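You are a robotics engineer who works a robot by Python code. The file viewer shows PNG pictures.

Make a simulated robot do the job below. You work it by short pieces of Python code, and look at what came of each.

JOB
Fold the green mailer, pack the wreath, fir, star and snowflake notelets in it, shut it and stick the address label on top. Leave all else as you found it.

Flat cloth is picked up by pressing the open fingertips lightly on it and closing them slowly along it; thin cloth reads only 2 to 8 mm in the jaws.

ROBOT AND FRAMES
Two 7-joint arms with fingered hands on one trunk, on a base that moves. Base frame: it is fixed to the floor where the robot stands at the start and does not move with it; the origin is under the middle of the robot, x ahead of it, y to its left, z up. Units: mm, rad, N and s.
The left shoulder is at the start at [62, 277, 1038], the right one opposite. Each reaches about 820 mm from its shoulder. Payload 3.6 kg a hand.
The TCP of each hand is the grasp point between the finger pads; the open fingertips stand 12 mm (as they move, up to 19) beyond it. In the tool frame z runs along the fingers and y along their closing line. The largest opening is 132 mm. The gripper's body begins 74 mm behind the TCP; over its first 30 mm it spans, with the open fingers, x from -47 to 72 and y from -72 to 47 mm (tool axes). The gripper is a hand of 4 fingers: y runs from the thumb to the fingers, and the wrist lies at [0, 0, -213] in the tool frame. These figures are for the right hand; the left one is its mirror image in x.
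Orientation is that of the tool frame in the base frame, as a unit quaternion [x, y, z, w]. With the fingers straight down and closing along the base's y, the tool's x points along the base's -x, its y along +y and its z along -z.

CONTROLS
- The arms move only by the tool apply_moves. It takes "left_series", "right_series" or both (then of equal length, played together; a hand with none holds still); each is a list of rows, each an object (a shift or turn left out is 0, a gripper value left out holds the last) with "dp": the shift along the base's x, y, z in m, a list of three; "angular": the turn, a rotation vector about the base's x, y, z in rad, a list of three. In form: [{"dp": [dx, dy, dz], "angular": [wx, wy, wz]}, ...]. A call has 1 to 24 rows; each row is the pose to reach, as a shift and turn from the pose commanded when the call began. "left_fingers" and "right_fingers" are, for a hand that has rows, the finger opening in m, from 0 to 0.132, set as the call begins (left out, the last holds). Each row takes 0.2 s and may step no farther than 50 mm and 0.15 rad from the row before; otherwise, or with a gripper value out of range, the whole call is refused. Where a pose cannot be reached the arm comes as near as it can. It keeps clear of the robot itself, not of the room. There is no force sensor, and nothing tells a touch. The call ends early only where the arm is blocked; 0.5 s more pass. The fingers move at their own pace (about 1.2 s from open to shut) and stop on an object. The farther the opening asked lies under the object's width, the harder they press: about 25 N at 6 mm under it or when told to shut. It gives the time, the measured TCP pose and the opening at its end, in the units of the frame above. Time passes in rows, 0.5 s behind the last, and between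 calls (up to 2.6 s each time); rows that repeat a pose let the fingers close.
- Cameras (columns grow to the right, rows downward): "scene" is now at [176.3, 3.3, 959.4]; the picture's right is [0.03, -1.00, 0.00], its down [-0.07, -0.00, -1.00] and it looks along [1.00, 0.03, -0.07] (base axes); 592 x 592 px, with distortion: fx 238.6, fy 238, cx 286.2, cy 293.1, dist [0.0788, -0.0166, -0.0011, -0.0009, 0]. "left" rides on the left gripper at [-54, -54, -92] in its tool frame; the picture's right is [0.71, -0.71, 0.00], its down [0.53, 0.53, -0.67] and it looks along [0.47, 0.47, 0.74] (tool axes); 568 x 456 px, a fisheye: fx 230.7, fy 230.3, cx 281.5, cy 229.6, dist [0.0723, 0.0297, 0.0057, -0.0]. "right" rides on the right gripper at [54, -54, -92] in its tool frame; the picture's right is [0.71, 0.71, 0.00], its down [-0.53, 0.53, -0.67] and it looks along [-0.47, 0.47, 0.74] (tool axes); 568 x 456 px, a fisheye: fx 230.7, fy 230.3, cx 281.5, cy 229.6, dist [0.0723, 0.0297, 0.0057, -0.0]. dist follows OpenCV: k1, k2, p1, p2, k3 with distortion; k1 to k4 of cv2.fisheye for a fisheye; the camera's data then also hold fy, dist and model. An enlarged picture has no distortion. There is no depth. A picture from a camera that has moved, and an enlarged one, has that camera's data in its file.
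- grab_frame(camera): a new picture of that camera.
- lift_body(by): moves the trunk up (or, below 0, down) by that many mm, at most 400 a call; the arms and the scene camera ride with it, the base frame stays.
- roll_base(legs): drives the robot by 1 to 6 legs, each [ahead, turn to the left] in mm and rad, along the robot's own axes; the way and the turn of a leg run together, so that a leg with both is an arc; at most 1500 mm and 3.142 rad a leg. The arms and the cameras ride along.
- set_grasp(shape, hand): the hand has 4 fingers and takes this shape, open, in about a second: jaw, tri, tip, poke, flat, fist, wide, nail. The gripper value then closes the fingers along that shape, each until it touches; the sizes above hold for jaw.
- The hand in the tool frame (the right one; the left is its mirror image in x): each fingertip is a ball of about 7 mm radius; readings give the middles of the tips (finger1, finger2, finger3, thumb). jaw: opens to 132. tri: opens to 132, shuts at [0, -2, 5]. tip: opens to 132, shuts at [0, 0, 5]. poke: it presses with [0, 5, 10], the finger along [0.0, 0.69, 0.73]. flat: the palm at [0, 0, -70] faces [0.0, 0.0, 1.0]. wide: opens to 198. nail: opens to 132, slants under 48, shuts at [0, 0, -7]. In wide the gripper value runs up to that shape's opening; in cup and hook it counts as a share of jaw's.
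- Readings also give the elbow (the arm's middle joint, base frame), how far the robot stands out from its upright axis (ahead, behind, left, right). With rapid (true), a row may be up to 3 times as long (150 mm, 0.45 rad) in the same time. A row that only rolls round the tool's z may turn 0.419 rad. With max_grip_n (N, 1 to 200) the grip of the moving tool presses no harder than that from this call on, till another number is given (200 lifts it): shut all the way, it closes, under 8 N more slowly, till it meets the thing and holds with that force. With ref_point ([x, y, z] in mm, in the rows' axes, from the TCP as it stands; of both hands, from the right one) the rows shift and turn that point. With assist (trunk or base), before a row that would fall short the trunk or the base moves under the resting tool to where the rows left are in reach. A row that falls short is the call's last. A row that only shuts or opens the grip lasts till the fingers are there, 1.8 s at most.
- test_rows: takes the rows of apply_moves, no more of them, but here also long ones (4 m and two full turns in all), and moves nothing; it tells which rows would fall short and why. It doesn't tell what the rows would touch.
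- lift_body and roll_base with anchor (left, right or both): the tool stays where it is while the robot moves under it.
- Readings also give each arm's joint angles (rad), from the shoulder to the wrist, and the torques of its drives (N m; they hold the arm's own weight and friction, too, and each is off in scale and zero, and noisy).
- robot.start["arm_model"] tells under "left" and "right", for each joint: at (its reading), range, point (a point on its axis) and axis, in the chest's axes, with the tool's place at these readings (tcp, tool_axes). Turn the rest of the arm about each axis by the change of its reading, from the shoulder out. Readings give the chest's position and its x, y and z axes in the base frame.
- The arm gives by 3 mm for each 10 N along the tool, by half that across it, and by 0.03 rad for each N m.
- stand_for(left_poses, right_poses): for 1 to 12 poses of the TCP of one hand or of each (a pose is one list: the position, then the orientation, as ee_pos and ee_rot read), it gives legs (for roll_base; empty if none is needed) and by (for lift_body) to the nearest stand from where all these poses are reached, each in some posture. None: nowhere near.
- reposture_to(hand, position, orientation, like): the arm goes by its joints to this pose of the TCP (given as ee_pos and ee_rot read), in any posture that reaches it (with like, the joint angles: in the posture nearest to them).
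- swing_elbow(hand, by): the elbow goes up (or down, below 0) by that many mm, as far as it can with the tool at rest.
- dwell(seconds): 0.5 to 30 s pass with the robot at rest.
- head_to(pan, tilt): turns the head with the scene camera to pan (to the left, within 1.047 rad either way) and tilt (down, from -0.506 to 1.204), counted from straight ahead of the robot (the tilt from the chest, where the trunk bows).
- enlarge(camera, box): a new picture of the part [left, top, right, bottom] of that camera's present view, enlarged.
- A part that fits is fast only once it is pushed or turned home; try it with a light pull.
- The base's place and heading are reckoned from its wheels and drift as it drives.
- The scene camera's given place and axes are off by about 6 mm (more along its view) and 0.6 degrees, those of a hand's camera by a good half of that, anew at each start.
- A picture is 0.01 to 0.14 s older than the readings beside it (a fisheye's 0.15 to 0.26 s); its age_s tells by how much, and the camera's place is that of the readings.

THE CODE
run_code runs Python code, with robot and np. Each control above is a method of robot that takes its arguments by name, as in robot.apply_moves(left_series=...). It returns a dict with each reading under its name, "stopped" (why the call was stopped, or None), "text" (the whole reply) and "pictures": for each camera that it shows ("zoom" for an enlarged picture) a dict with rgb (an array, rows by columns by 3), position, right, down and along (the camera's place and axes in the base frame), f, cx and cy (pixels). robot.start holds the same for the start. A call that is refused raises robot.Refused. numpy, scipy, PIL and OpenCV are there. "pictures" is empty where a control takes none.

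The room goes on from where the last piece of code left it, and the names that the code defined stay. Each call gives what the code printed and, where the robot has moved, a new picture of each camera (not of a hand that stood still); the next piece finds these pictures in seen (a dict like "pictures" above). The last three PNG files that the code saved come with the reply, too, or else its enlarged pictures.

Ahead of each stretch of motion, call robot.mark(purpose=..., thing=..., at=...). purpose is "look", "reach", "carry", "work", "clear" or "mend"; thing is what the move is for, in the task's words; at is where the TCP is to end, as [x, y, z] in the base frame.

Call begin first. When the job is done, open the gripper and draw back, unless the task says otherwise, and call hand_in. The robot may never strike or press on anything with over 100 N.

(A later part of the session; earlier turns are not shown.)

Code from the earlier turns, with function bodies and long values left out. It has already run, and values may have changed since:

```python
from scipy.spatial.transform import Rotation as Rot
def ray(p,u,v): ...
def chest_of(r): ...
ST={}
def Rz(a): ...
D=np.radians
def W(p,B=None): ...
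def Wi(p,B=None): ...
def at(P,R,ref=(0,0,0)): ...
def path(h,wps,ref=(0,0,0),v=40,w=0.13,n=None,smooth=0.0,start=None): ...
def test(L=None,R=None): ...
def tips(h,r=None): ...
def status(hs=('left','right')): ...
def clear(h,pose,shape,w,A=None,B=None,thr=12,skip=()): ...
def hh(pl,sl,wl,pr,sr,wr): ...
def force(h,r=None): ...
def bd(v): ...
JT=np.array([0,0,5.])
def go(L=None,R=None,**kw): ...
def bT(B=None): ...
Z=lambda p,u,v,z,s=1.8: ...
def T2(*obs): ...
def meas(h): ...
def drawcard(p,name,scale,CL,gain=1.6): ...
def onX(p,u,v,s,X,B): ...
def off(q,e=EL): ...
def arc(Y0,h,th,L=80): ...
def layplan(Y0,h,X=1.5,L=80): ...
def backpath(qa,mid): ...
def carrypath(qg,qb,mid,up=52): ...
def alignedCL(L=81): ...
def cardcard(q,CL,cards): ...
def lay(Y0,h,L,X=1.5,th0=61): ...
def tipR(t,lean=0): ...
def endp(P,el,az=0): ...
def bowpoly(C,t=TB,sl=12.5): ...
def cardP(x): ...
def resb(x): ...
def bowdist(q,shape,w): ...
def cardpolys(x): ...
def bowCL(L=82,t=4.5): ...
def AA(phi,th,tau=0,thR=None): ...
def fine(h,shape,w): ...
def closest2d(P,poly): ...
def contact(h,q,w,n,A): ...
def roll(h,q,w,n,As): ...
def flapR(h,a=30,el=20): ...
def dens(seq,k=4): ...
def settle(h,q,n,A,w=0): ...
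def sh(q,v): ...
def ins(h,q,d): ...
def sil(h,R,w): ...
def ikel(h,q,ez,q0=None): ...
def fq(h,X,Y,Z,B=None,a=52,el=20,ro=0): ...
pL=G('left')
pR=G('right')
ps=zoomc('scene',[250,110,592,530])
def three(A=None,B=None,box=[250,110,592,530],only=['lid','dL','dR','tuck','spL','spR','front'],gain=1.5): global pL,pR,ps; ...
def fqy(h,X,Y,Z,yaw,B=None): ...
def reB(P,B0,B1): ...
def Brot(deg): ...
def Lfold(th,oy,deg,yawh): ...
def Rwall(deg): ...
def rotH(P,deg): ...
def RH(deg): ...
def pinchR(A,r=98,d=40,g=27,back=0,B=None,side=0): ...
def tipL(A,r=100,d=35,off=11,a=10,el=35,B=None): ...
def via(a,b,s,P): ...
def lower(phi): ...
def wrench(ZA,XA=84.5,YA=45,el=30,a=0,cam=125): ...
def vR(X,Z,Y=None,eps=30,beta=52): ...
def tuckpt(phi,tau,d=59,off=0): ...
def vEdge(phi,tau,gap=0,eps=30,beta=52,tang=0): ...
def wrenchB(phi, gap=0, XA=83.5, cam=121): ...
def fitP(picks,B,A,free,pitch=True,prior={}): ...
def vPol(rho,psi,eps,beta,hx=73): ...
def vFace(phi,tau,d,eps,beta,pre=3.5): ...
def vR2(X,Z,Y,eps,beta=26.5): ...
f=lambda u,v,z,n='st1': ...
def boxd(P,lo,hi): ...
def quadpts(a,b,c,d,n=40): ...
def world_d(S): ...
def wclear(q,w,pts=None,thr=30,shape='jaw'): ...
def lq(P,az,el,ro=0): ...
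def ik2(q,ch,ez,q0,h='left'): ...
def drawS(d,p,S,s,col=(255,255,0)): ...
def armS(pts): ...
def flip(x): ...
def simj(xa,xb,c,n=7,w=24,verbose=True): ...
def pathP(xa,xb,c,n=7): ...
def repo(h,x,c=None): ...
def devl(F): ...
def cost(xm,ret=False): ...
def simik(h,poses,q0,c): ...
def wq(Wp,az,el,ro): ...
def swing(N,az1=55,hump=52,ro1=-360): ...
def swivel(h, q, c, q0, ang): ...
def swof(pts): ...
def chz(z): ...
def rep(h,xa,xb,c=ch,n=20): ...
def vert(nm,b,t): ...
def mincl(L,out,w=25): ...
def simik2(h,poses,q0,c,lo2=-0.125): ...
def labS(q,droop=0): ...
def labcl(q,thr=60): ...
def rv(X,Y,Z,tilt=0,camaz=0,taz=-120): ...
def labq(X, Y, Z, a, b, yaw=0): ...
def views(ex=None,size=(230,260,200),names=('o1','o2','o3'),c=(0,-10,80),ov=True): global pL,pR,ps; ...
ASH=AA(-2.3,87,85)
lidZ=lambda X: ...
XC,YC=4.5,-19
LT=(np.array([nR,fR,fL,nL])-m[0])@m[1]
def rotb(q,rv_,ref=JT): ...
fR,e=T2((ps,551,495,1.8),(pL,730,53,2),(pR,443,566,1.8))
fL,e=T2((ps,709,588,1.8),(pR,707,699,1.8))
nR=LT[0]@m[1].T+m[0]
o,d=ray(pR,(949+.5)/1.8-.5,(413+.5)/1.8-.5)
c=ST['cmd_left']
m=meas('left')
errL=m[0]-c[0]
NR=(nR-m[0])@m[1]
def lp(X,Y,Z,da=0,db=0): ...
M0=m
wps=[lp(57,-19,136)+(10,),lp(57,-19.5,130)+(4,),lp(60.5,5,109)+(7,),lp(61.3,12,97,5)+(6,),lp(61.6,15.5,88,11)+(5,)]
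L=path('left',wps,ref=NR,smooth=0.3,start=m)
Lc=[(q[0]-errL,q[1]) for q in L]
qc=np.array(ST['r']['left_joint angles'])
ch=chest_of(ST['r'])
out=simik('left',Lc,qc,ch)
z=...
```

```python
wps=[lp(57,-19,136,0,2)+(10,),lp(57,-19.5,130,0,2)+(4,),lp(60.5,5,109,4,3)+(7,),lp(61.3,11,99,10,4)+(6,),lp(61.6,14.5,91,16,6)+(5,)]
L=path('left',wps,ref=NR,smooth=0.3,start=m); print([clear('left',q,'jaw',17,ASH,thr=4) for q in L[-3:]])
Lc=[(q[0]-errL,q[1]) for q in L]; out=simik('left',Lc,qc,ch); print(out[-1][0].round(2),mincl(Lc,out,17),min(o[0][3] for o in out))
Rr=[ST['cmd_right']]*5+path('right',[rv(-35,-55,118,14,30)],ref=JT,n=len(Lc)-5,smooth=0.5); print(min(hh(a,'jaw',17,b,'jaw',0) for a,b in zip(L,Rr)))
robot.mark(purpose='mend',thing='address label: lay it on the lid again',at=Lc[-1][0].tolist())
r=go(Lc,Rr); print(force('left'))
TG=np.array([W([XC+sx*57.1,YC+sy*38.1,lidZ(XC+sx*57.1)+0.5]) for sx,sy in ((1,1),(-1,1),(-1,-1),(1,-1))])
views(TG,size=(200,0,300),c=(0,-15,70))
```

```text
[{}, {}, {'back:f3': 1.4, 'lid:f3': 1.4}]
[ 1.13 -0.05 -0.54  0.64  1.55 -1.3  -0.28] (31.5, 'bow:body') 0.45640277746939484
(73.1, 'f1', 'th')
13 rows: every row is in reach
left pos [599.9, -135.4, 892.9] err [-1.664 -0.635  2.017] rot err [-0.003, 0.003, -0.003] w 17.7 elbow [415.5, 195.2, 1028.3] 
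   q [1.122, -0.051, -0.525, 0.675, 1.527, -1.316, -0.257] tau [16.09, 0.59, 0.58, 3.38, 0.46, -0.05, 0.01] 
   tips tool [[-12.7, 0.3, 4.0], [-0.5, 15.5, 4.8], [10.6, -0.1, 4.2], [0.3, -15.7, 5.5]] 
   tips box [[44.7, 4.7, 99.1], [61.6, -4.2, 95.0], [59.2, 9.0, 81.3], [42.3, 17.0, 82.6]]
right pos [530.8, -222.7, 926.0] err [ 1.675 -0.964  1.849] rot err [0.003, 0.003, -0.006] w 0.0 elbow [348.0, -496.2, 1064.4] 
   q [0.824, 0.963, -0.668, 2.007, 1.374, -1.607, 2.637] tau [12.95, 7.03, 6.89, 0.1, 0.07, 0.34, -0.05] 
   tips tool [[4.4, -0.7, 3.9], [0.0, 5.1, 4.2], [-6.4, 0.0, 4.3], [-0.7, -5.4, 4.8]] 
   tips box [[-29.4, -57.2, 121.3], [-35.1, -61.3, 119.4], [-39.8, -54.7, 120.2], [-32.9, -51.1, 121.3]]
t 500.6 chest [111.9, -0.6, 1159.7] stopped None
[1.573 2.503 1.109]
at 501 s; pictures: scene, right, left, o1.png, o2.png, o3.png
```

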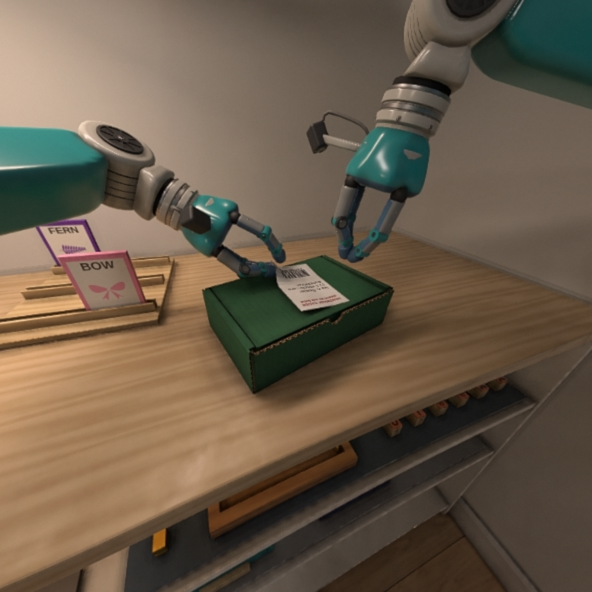

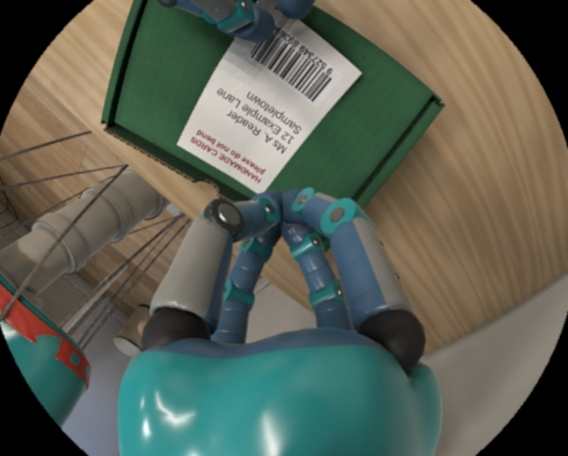

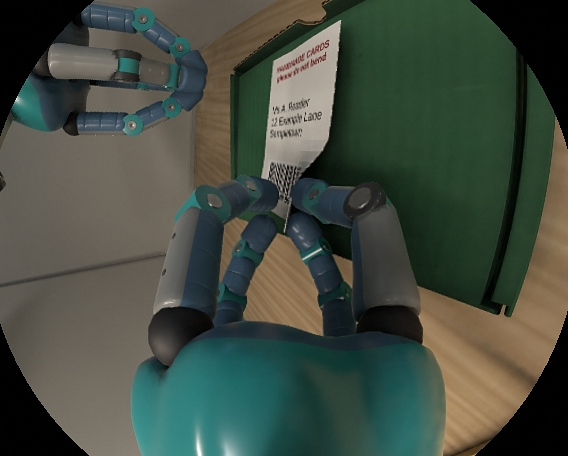

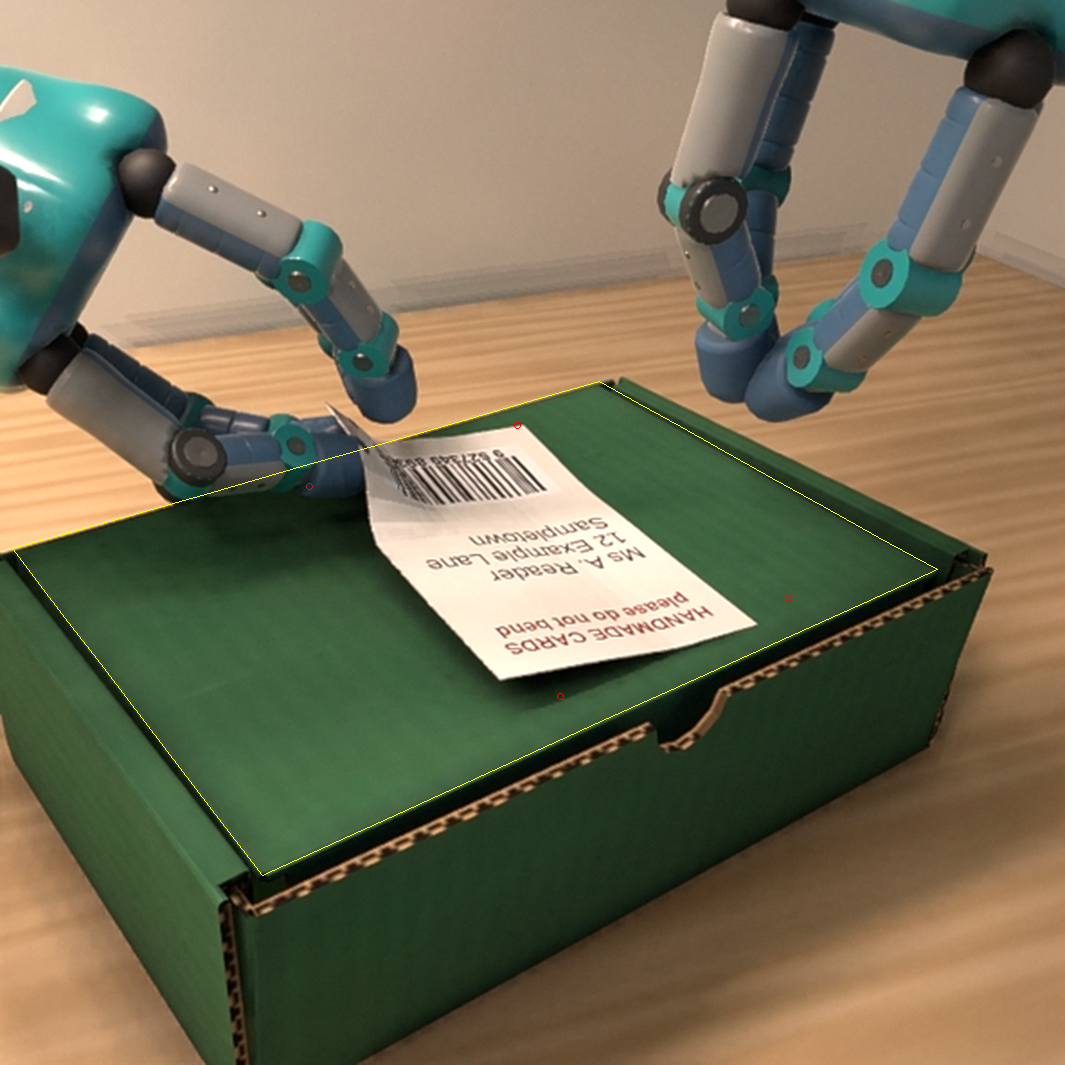

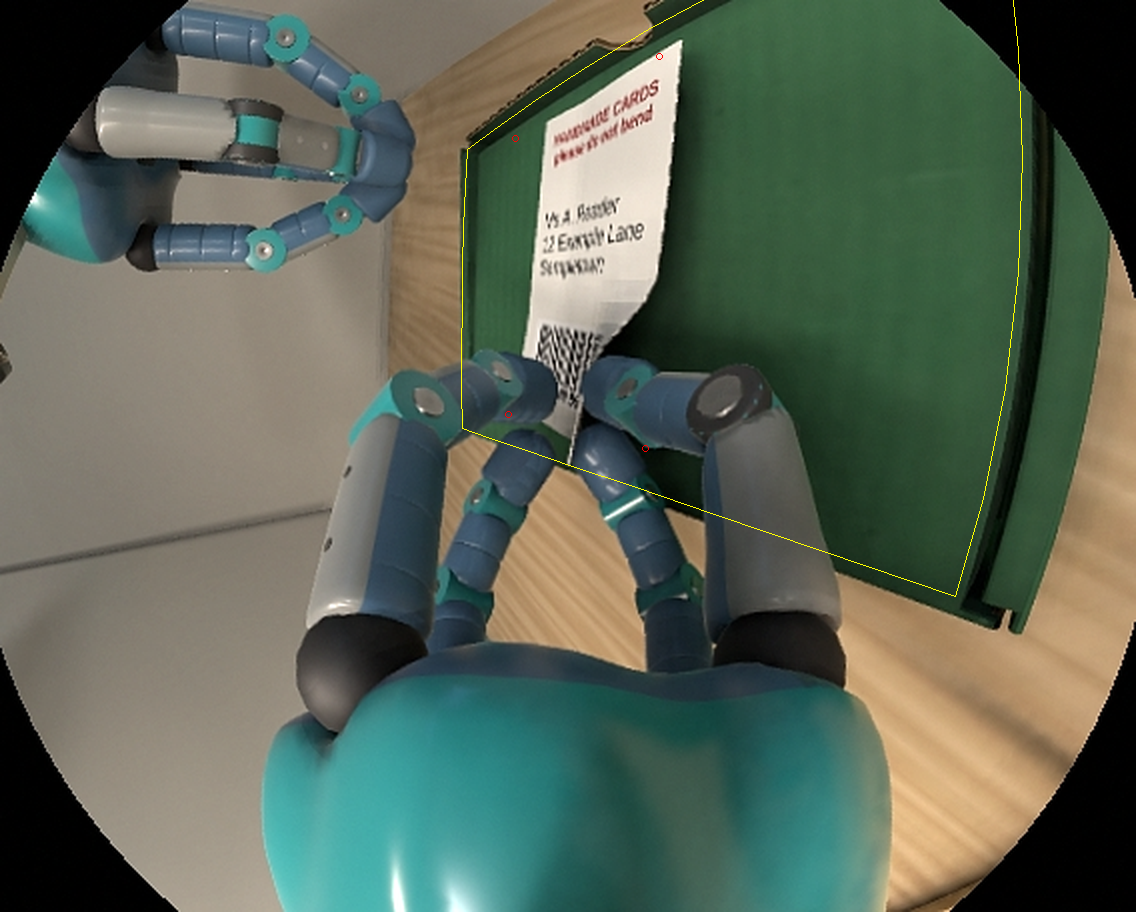

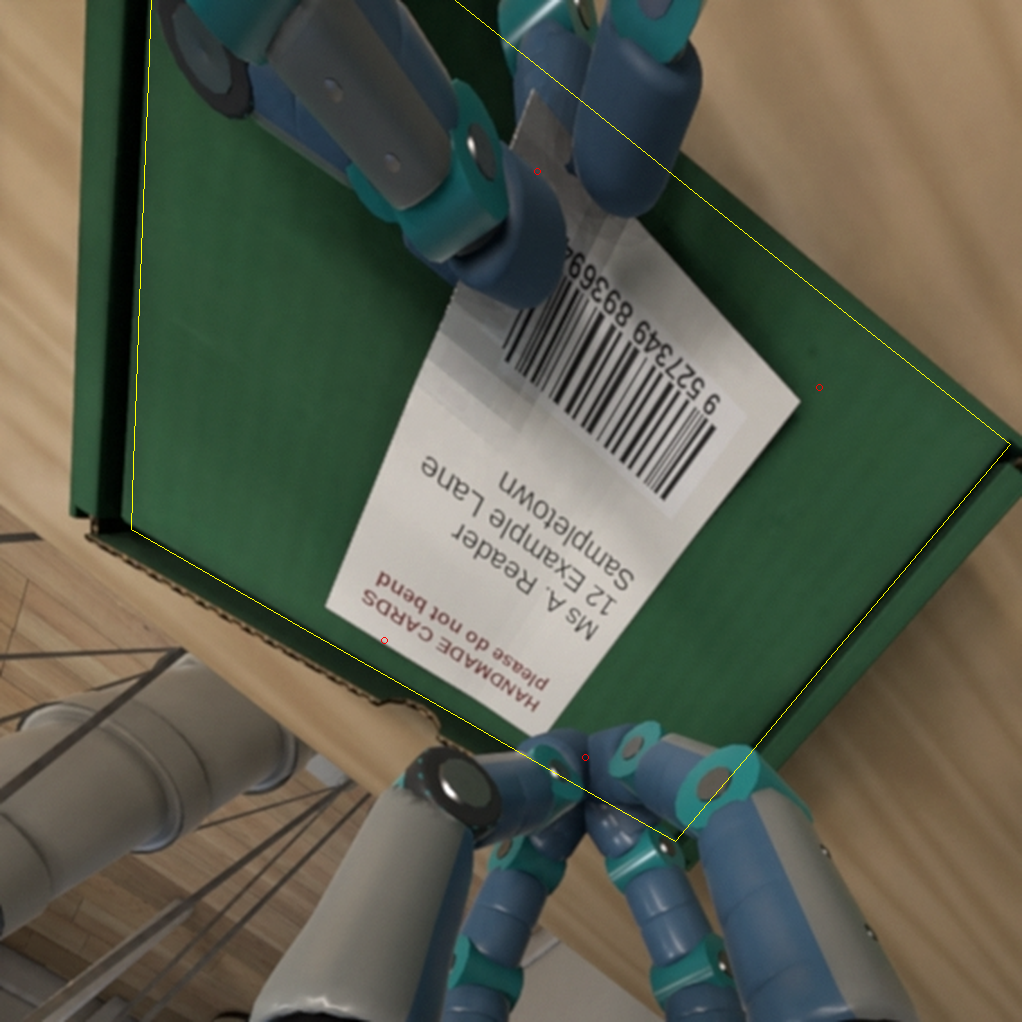

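```python
fL,e=T2((ps,757,625,1.8),(pL,548,121,2)); print('farL',Wi(fL).round(1),e,Wi(Z(ps,757,625,801.3+62.3)).round(1))
fR,e=T2((ps,499,680,1.8),(pL,683,40,2),(pR,326,605,1.8)); print('farR',Wi(fR).round(1),e)
nL,e=T2((ps,527,427,1.8),(pR,801,402,1.8)); print('nearL',Wi(nL).round(1),e)
nR,e=T2((ps,328,402,1.8),(pR,533,90,1.8),(pL,569,464,2)); print('nearR',Wi(nR).round(1),e); m=meas('left'); print(Wi(m[0]+m[1]@NR))
d=Wi(nL)-Wi(Z(ps,757,625,801.3+62.3)); yaw=np.degrees(np.arctan2(d[1],d[0])); print('yaw',yaw,np.linalg.norm(d))
```

```text
farL [-55.2 -42.1  58.8] [1.8, 1.8] [-57.1 -40.6  62.3]
farR [-48.   34.5  70.5] [0.7, 1.1, 1.1]
nearL [ 56.4 -55.6  68.8] [1.0, 1.0]
nearR [62.7 13.7 91.7] [1.9, 1.4, 0.9]
[61.279 14.065 91.824]
yaw -7.513153789467192 114.68361655337691
at 501 s; pictures: none, as the robot has not moved
```

```python
c=ST['cmd_left']; errL=m[0]-c[0]
qt=at(W([57.4,12.7,91.5]),Rz(D(7.5))@m[1],NR); L=path('left',[qt],ref=NR,n=5,start=m,smooth=0.4); Lc=[(q[0]-errL,q[1]) for q in L]
robot.mark(purpose='mend',thing='address label: square it on the lid',at=Lc[-1][0].tolist())
r=go(Lc)
views(TG,size=(200,0,300),c=(0,-15,70))
```

```text
5 rows: every row is in reach
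left pos [596.8, -138.9, 893.1] err [-2.131 -1.16   2.542] rot err [-0.003, 0.004, -0.004] w 17.7 elbow [407.3, 219.1, 1005.4] 
   q [1.021, 0.01, -0.604, 0.911, 1.491, -1.19, -0.044] tau [15.22, 0.4, 1.02, 3.63, 0.37, 0.2, 0.06] 
   tips tool [[-12.7, 0.3, 4.0], [-0.5, 15.5, 4.8], [10.6, -0.1, 4.2], [0.3, -15.7, 5.5]] 
   tips box [[41.6, 1.0, 99.3], [59.5, -5.7, 95.2], [55.3, 7.0, 81.5], [37.6, 12.8, 82.9]]
t 501.8 chest [111.7, -0.2, 1159.8] stopped None
at 502 s; pictures: scene, left, o1.png, o2.png, o3.png
```

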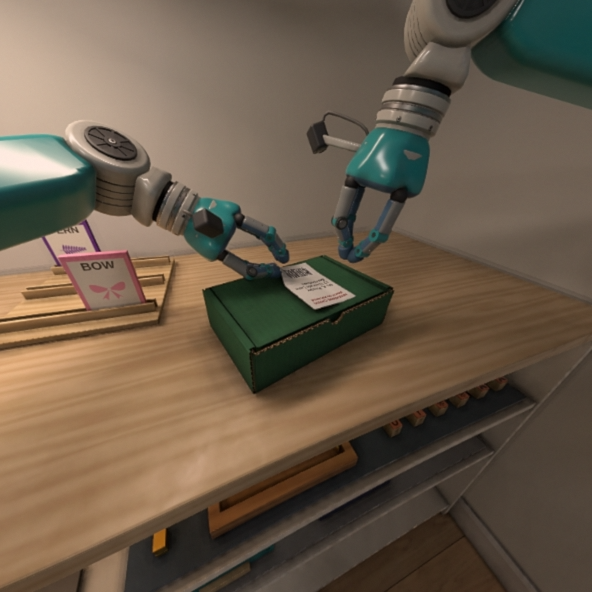

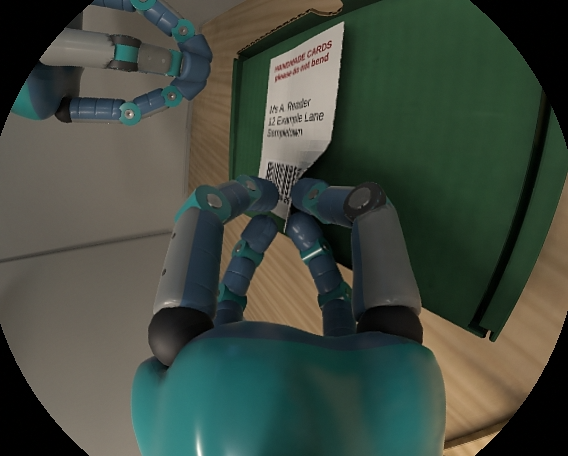

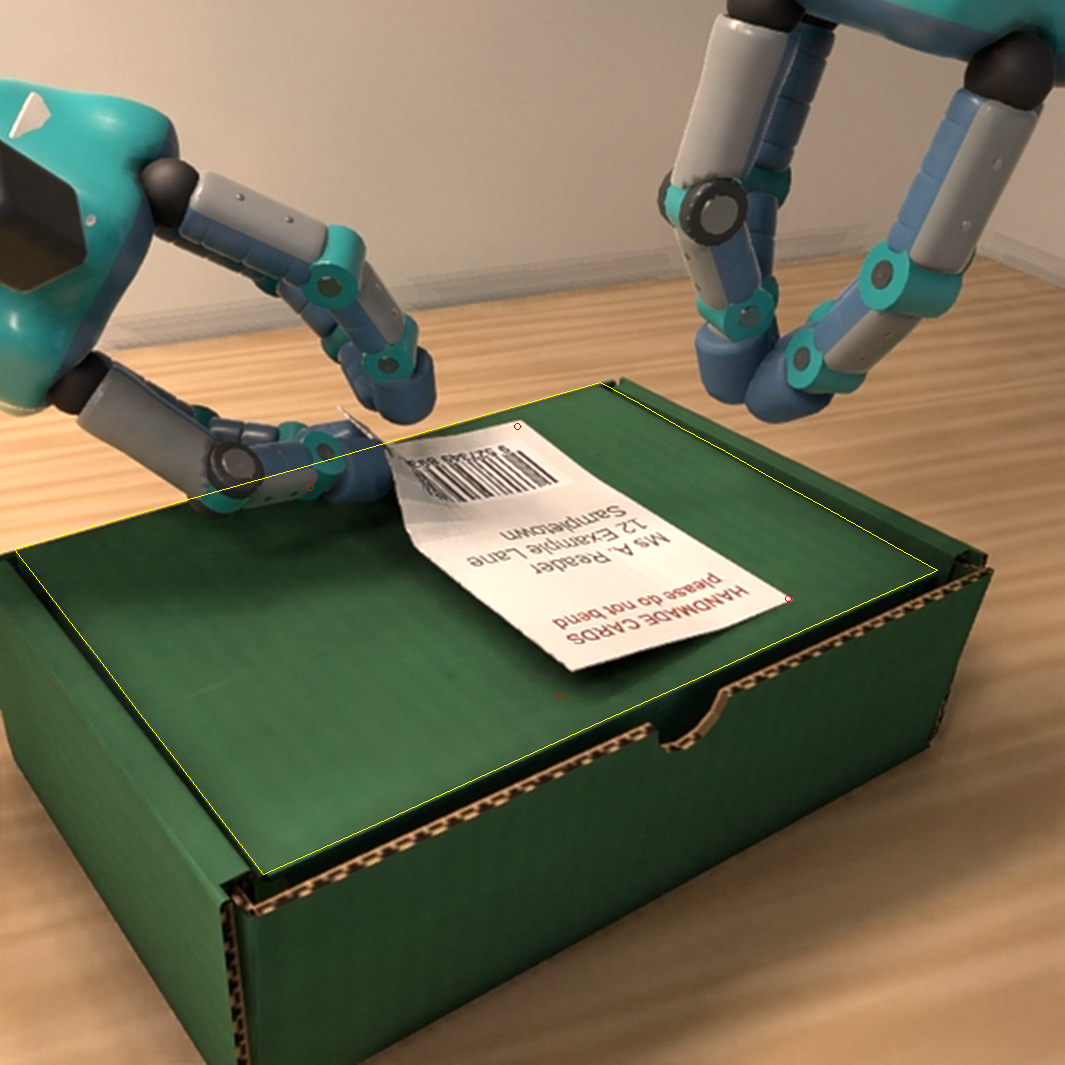

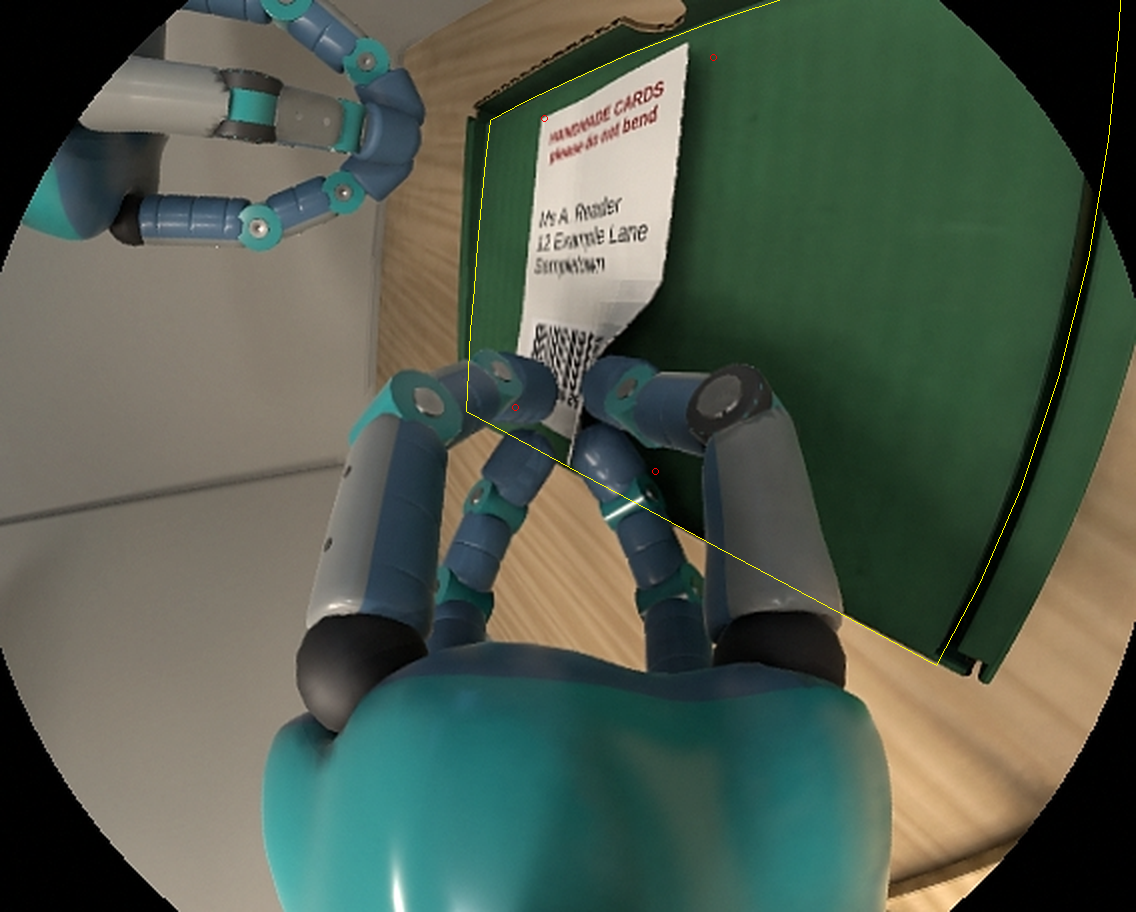

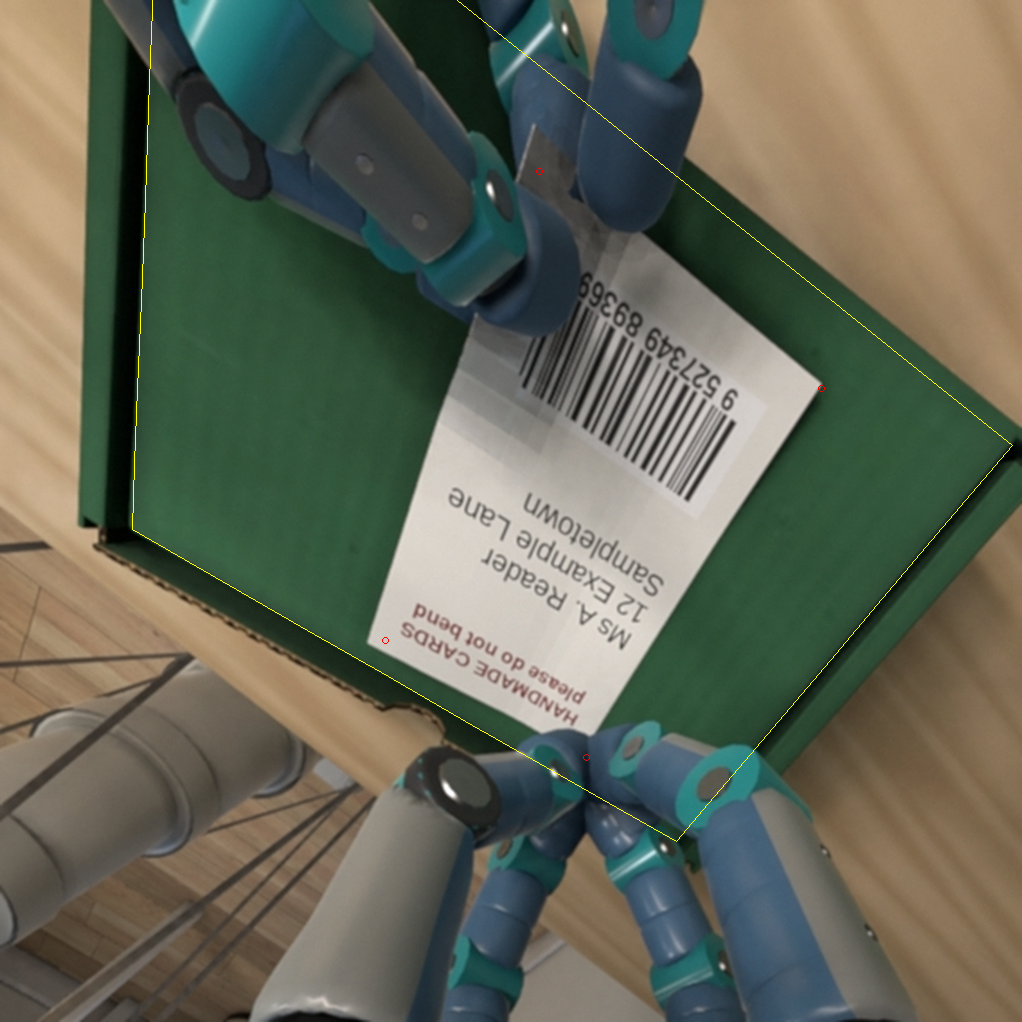

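```python
def pr_(X,Y,h,tilt=8,camaz=10,taz=-120): return rv(X-1.3,Y+0.8,lidZ(X)+h,tilt,camaz,taz)   # h: commanded height of the fingertip centres over the lid
F0=force('right'); mL=meas('left')
R=path('right',[pr_(-40,2,22)+(20,),pr_(-40,2,9)+(7,),pr_(-40,2,1)+(4,)],ref=JT,smooth=0.3); R+= [R[-1]]
print(min(hh(mL,'jaw',17,q,'jaw',0) for q in R)); qr=np.array(ST['r']['right_joint angles']); print(simik('right',R,qr,ch)[-1][0].round(2))
for X,Y,tl,ca in ((-2,-2,12,0),(0,-2,20,0),(22,-24,15,0),(25,-22,22,0),(25,-22,22,-20),(40,-42,15,0)):
    q=pr_(X,Y,7,tl,ca); print(X,Y,tl,ca,hh(mL,'jaw',17,q,'jaw',0),simik('right',path('right',[q],ref=JT),qr,ch)[-1][0].round(2))
```

```text
(11.8, 'f1', 'cam')
[ 0.83  0.76 -0.84  2.    1.16 -1.67  3.13]
-2 -2 12 0 (4.4, 'f1', 'th') [ 0.85  0.73 -0.78  1.87  1.18 -1.62  3.19]
0 -2 20 0 (4.2, 'f1', 'th') [ 0.76  0.77 -0.71  1.9   1.2  -1.5   3.15]
22 -24 15 0 (-3.7, 'f1', 'th') [ 0.85  0.75 -0.74  1.77  1.21 -1.56  3.08]
25 -22 22 0 (-2.1, 'f1', 'th') [ 0.78  0.77 -0.68  1.79  1.24 -1.46  3.04]
25 -22 22 -20 (4.6, 'f1', 'th') [ 0.76  0.75 -0.65  1.79  1.23 -1.49  3.36]
40 -42 15 0 (10.3, 'f2', 'th') [ 0.87  0.75 -0.73  1.68  1.23 -1.55  3.  ]
at 502 s; pictures: none, as the robot has not moved
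```

```python
for X,Y in ((-40,2),(-40,-38),(-3,-36),(40,-42)):
    res=[]
    for tl,taz in ((10,-120),(18,-120),(18,-90),(25,-100),(25,-130)):
        for ca in (15,25,35,45):
            q=pr_(X,Y,7,tl,ca,taz); x=simik('right',path('right',[q],ref=JT),qr,ch)[-1][0]
            if x[6]<2.93: res.append((hh(mL,'jaw',17,q,'jaw',0)[0],tl,taz,ca,round(x[6],2)))
    print(X,Y,sorted(res,key=lambda a:(-min(a[0],22),a[1]))[:5])
```

```text
-40 2 [(26.5, 10, -120, 45, np.float64(2.52)), (28.2, 18, -120, 25, np.float64(2.82)), (30.7, 18, -120, 35, np.float64(2.65)), (35.6, 18, -120, 45, np.float64(2.47)), (33.6, 25, -100, 15, np.float64(2.87))]
-40 -38 [(33.5, 10, -120, 25, np.float64(2.76)), (28.6, 10, -120, 35, np.float64(2.59)), (28.8, 10, -120, 45, np.float64(2.42)), (55.3, 18, -120, 15, np.float64(2.88)), (49.8, 18, -120, 25, np.float64(2.71))]
-3 -36 [(25.1, 10, -120, 35, np.float64(2.53)), (22.3, 10, -120, 45, np.float64(2.36)), (24.7, 18, -120, 25, np.float64(2.66)), (29.4, 18, -120, 35, np.float64(2.48)), (32.6, 18, -120, 45, np.float64(2.3))]
40 -42 [(14.1, 25, -130, 15, np.float64(2.74)), (13.8, 25, -100, 25, np.float64(2.45)), (13.7, 25, -100, 15, np.float64(2.62)), (13.4, 25, -100, 35, np.float64(2.28)), (12.6, 25, -100, 45, np.float64(2.11))]
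at 502 s; pictures: none, as the robot has not moved
```

```python
def pr_(X,Y,h,tilt=12,camaz=42,taz=-120): return rv(X-1.3,Y+0.8,lidZ(X)+h,tilt,camaz,taz)
R=path('right',[pr_(-40,3,24)+(22,),pr_(-40,3,10)+(8,),pr_(-40,3,1)+(4.5,)],ref=JT,smooth=0.3); R+=[R[-1]]
print(min(hh(mL,'jaw',17,q,'jaw',0) for q in R))
robot.mark(purpose='work',thing='address label: press it onto the lid',at=R[-1][0].tolist())
r=go(None,R); print(force('right')-F0)
R=[pr_(-40,3,8),pr_(-40,-2,17),pr_(-40,-20,20),pr_(-40,-38,17),pr_(-40,-42,9),pr_(-40,-42,4),pr_(-40,-42,1),pr_(-40,-42,1)]
robot.mark(purpose='work',thing='address label: press it onto the lid',at=R[-1][0].tolist())
r=go(None,R); print(force('right')-F0)
views(TG,size=(200,0,400),c=(0,-15,70))
```

```text
(22.4, 'f1', 'cam')
8 rows: every row is in reach
right pos [508.4, -164.9, 877.1] err [-0.058  1.282  7.838] rot err [0.005, -0.004, -0.001] w 0.0 elbow [363.7, -462.6, 1031.0] 
   q [0.827, 0.817, -0.827, 2.032, 1.201, -1.58, 2.564] tau [8.5, 5.91, 2.8, -1.44, -0.45, -0.14, -0.11] 
   tips tool [[4.4, -0.7, 3.9], [1.0, 4.3, 3.2], [-6.4, 0.0, 4.3], [-0.7, -5.4, 4.8]] 
   tips box [[-36.7, 5.3, 72.6], [-40.4, 0.5, 72.0], [-47.4, 5.4, 71.0], [-41.5, 10.4, 72.1]]
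t 503.5 chest [109.7, 1.3, 1160.3] stopped None
[-2.331 -0.369 14.573]
8 rows: every row is in reach
right pos [520.1, -211.5, 877.0] err [ 0.461 -1.729  7.738] rot err [0.002, -0.004, -0.005] w 0.0 elbow [341.8, -490.9, 1044.1] 
   q [0.777, 0.918, -0.77, 2.009, 1.251, -1.55, 2.445] tau [8.52, 5.17, 2.83, -0.91, -0.31, 0.08, -0.07] 
   tips tool [[4.4, -0.7, 3.9], [1.0, 4.3, 3.2], [-6.4, 0.0, 4.3], [-0.7, -5.4, 4.8]] 
   tips box [[-37.0, -42.8, 72.4], [-40.7, -47.6, 71.9], [-47.7, -42.7, 70.9], [-41.7, -37.7, 71.9]]
t 505.2 chest [109.9, 1.3, 1160.3] stopped None
[-1.892 -1.441 13.903]
at 505 s; pictures: scene, right, o1.png, o2.png, o3.png
```

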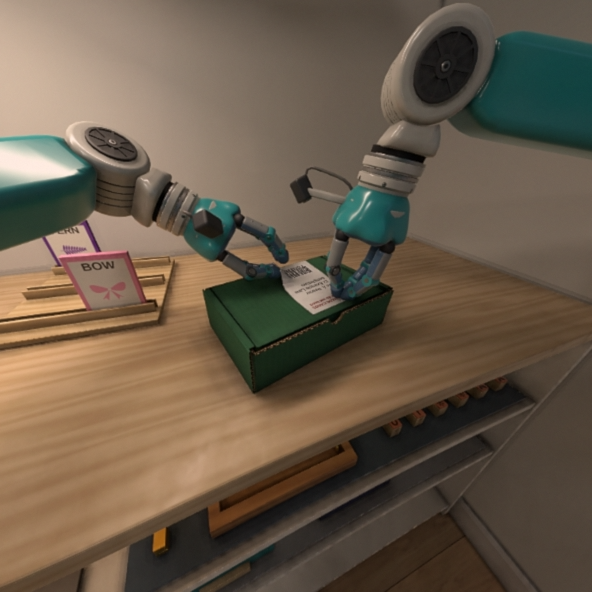

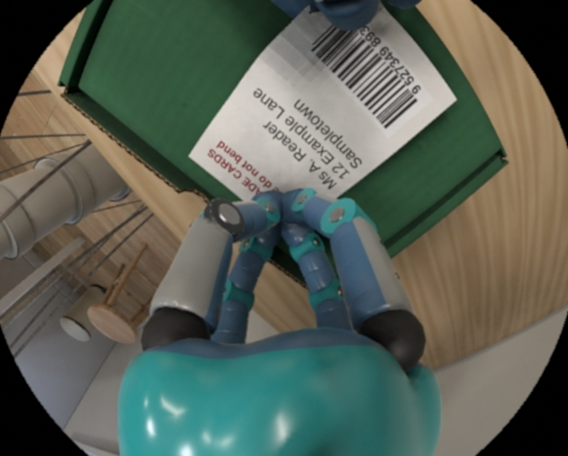

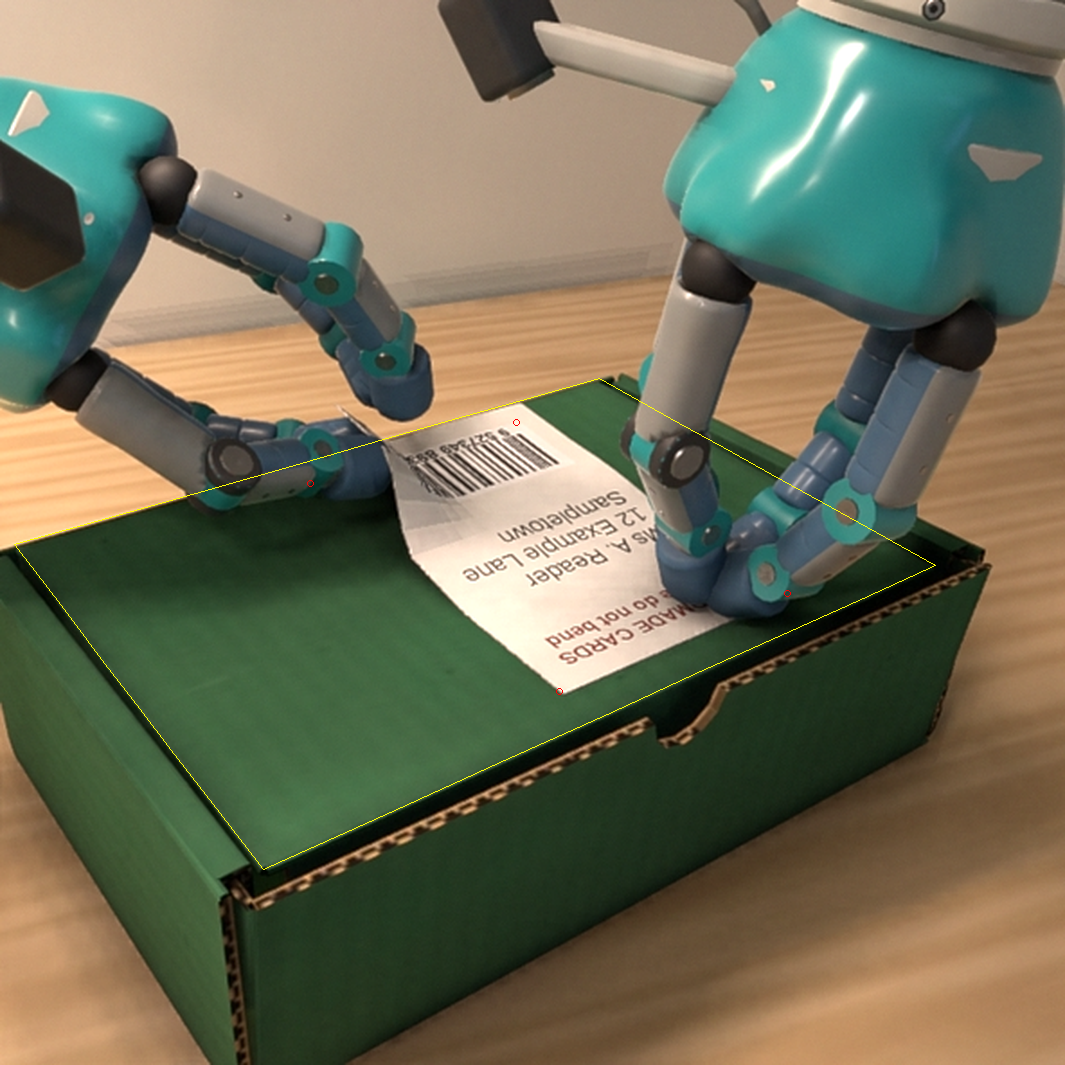

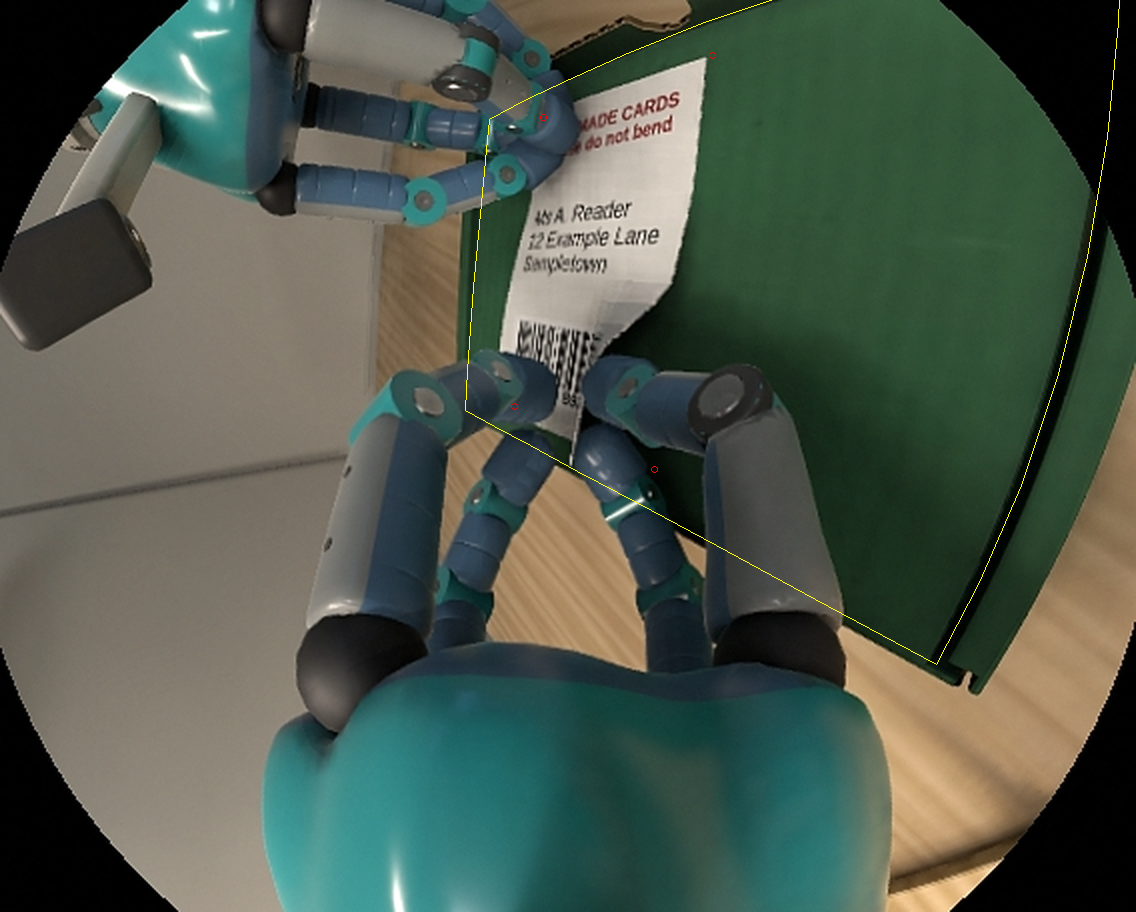

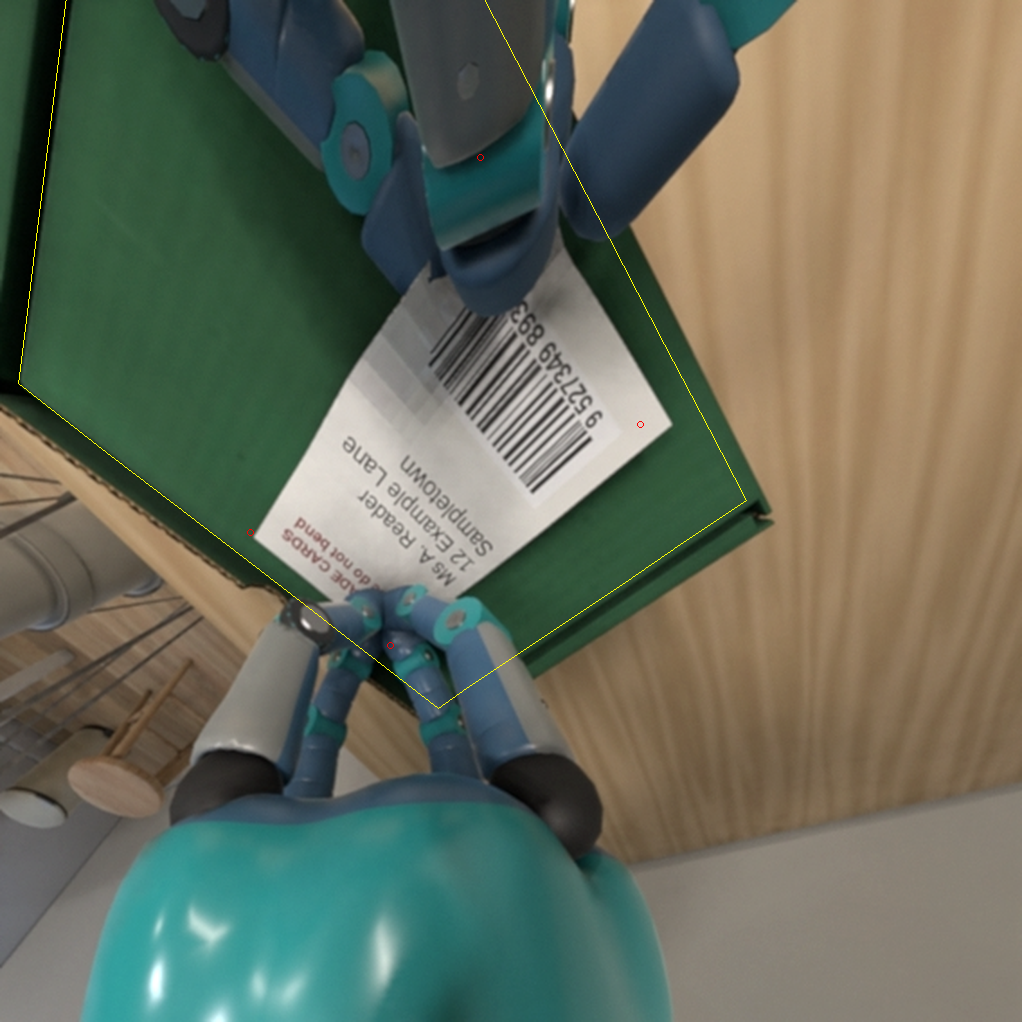

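```python
mL=meas('left'); errL=mL[0]-ST['cmd_left'][0]; F3=np.array(ST['r']['left_fingertips'][2]); f3b=Wi(mL[0]+mL[1]@F3); print(f3b)
def lr(dX,dY,dZ,da,db,ref=None):
    Rb=bT()[0]; Rw=Rb@Rot.from_rotvec(np.radians([da,-db,0])).as_matrix()@Rb.T; return at(W(f3b+[dX,dY,dZ]),Rw@mL[1],F3 if ref is None else ref)
qc=np.array(ST['r']['left_joint angles']); qr=np.array(ST['r']['right_joint angles']); ch=chest_of(ST['r'])
for da,db in ((20,22),(25,15),(30,10),(15,25)):
    q=lr(0,0,1,da,db); x,p_=simik('left',path('left',[q],ref=F3),qc,ch)[-1]; z=bT()[0].T@q[1][:,2]
    print(da,db,'el',round(np.degrees(np.arcsin(-z[2]))),'reach',round(np.linalg.norm(p_[5]-p_[1])),clear('left',q,'jaw',17,ASH,thr=12),Wi(np.array(ST['r']['left_fingertips'])@q[1].T+q[0]).round().tolist())
    for X,Y,tl,taz,ca in ((-40,-42,12,-120,42),(-10,-38,25,-120,15),(-10,-38,30,-120,20),(-10,-38,30,-140,25),(-20,-38,25,-130,20)):
        qR_=pr_(X,Y,8,tl,ca,taz); xr=simik('right',path('right',[qR_],ref=JT),qr,ch)[-1][0]; print('    ',X,Y,tl,taz,ca,hh(q,'jaw',17,qR_,'jaw',0),round(xr[6],2))
```

```text
[56.492  7.305 79.969]
20 22 el 59 reach 549 {'back:f3': 11.8, 'lid:f3': 6.1, 'lid:th': 6.6} [[36.0, -4.0, 90.0], [55.0, -10.0, 91.0], [56.0, 7.0, 81.0], [38.0, 13.0, 78.0]]
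     -40 -42 12 -120 42 (12.9, 'body', 'cam') 2.44
     -10 -38 25 -120 15 (14.2, 'f1', 'th') 2.78
     -10 -38 30 -120 20 (18.2, 'f1', 'th') 2.66
     -10 -38 30 -140 25 (20.6, 'f1', 'th') 2.67
     -20 -38 25 -130 20 (22.6, 'f1', 'th') 2.75
25 15 el 62 reach 571 {'back:f3': 11.6, 'lid:f3': 5.9, 'lid:th': 9.3} [[38.0, -5.0, 92.0], [57.0, -11.0, 90.0], [56.0, 7.0, 81.0], [38.0, 12.0, 81.0]]
     -40 -42 12 -120 42 (9.5, 'body', 'cam') 2.44
     -10 -38 25 -120 15 (15.4, 'f1', 'th') 2.78
     -10 -38 30 -120 20 (19.8, 'f1', 'th') 2.66
     -10 -38 30 -140 25 (25.0, 'f1', 'th') 2.67
     -20 -38 25 -130 20 (26.9, 'f1', 'th') 2.75
30 10 el 64 reach 591 {'back:f3': 11.6, 'lid:f3': 5.9, 'lid:th': 11.2} [[39.0, -7.0, 92.0], [58.0, -11.0, 88.0], [56.0, 7.0, 81.0], [38.0, 12.0, 83.0]]
     -40 -42 12 -120 42 (9.6, 'body', 'cam') 2.44
     -10 -38 25 -120 15 (16.9, 'f1', 'th') 2.78
     -10 -38 30 -120 20 (21.5, 'f1', 'th') 2.66
     -10 -38 30 -140 25 (28.7, 'f1', 'th') 2.67
     -20 -38 25 -130 20 (30.4, 'f1', 'th') 2.75
15 25 el 55 reach 535 {'back:f3': 11.6, 'lid:f3': 6.2, 'lid:th': 5.2} [[36.0, -3.0, 90.0], [54.0, -9.0, 92.0], [56.0, 7.0, 81.0], [38.0, 13.0, 77.0]]
     -40 -42 12 -120 42 (20.7, 'body', 'cam') 2.44
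     -10 -38 25 -120 15 (16.3, 'f1', 'th') 2.78
     -10 -38 30 -120 20 (20.7, 'f1', 'th') 2.66
     -10 -38 30 -140 25 (21.2, 'f1', 'th') 2.67
     -20 -38 25 -130 20 (23.3, 'f1', 'th') 2.75
at 505 s; pictures: none, as the robot has not moved
```

```python
kw=dict(tilt=21,camaz=24,taz=-130)
R=path('right',[pr_(-40,-42,16)+(8,),pr_(-20,-36,19,**kw)+(12,),pr_(-14,-34,10,**kw)+(8,),pr_(-13.5,-33.5,-1,**kw)+(4,)],ref=JT,smooth=0.3); R+=[R[-1]]
print(min(hh(mL,'jaw',17,q,'jaw',0) for q in R),hh(lr(0,0,1,22,18),'jaw',17,sh(R[-1],[0,0,9]),'jaw',0),simik('right',R,qr,ch)[-1][0].round(2))
robot.mark(purpose='work',thing='address label: press it onto the lid and hold it',at=R[-1][0].tolist())
r=go(None,R); print(force('right')-F0); status(['left']); FL0=force('left'); print(FL0)
views(TG,size=(200,0,400),c=(0,-15,70))
```

```text
(35.6, 'f1', 'cam') (17.4, 'f1', 'th') [ 0.69  0.88 -0.7   1.97  1.18 -1.41  2.69]
10 rows: every row is in reach
right pos [541.5, -196.0, 878.0] err [-1.201 -0.433  9.888] rot err [0.005, -0.006, -0.002] w 0.0 elbow [332.3, -487.8, 1024.7] 
   q [0.707, 0.901, -0.696, 1.993, 1.203, -1.417, 2.714] tau [7.35, 5.93, 2.11, -1.41, -0.42, -0.09, -0.08] 
   tips tool [[4.4, -0.7, 3.9], [1.0, 4.3, 3.2], [-6.4, 0.0, 4.3], [-0.7, -5.4, 4.8]] 
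   tips box [[-12.1, -34.3, 73.8], [-17.0, -37.5, 72.3], [-22.0, -30.4, 72.0], [-14.9, -27.9, 74.0]]
t 507.4 chest [109.7, 0.5, 1159.3] stopped None
[-3.666 -2.58  16.012]
left pos [596.2, -138.6, 893.8] err [-2.731 -0.86   3.242] rot err [-0.002, -0.001, -0.005] w 19.6 elbow [405.2, 218.6, 1006.1] 
   q [1.025, 0.009, -0.602, 0.906, 1.492, -1.19, -0.047] tau [13.76, 0.87, 0.43, 2.74, -0.09, -0.19, 0.11] 
   tips tool [[-16.2, 0.0, 5.3], [-0.4, 15.8, 5.4], [16.2, 0.1, 5.0], [-0.4, -15.4, 5.2]] 
   tips box [[38.3, -0.3, 101.8], [59.0, -5.9, 95.6], [58.1, 8.1, 77.6], [37.0, 13.1, 84.3]]
t 507.4 chest [109.7, 0.5, 1159.3] stopped None
[1.058 2.559 4.276]
at 508 s; pictures: scene, right, o1.png, o2.png, o3.png
```

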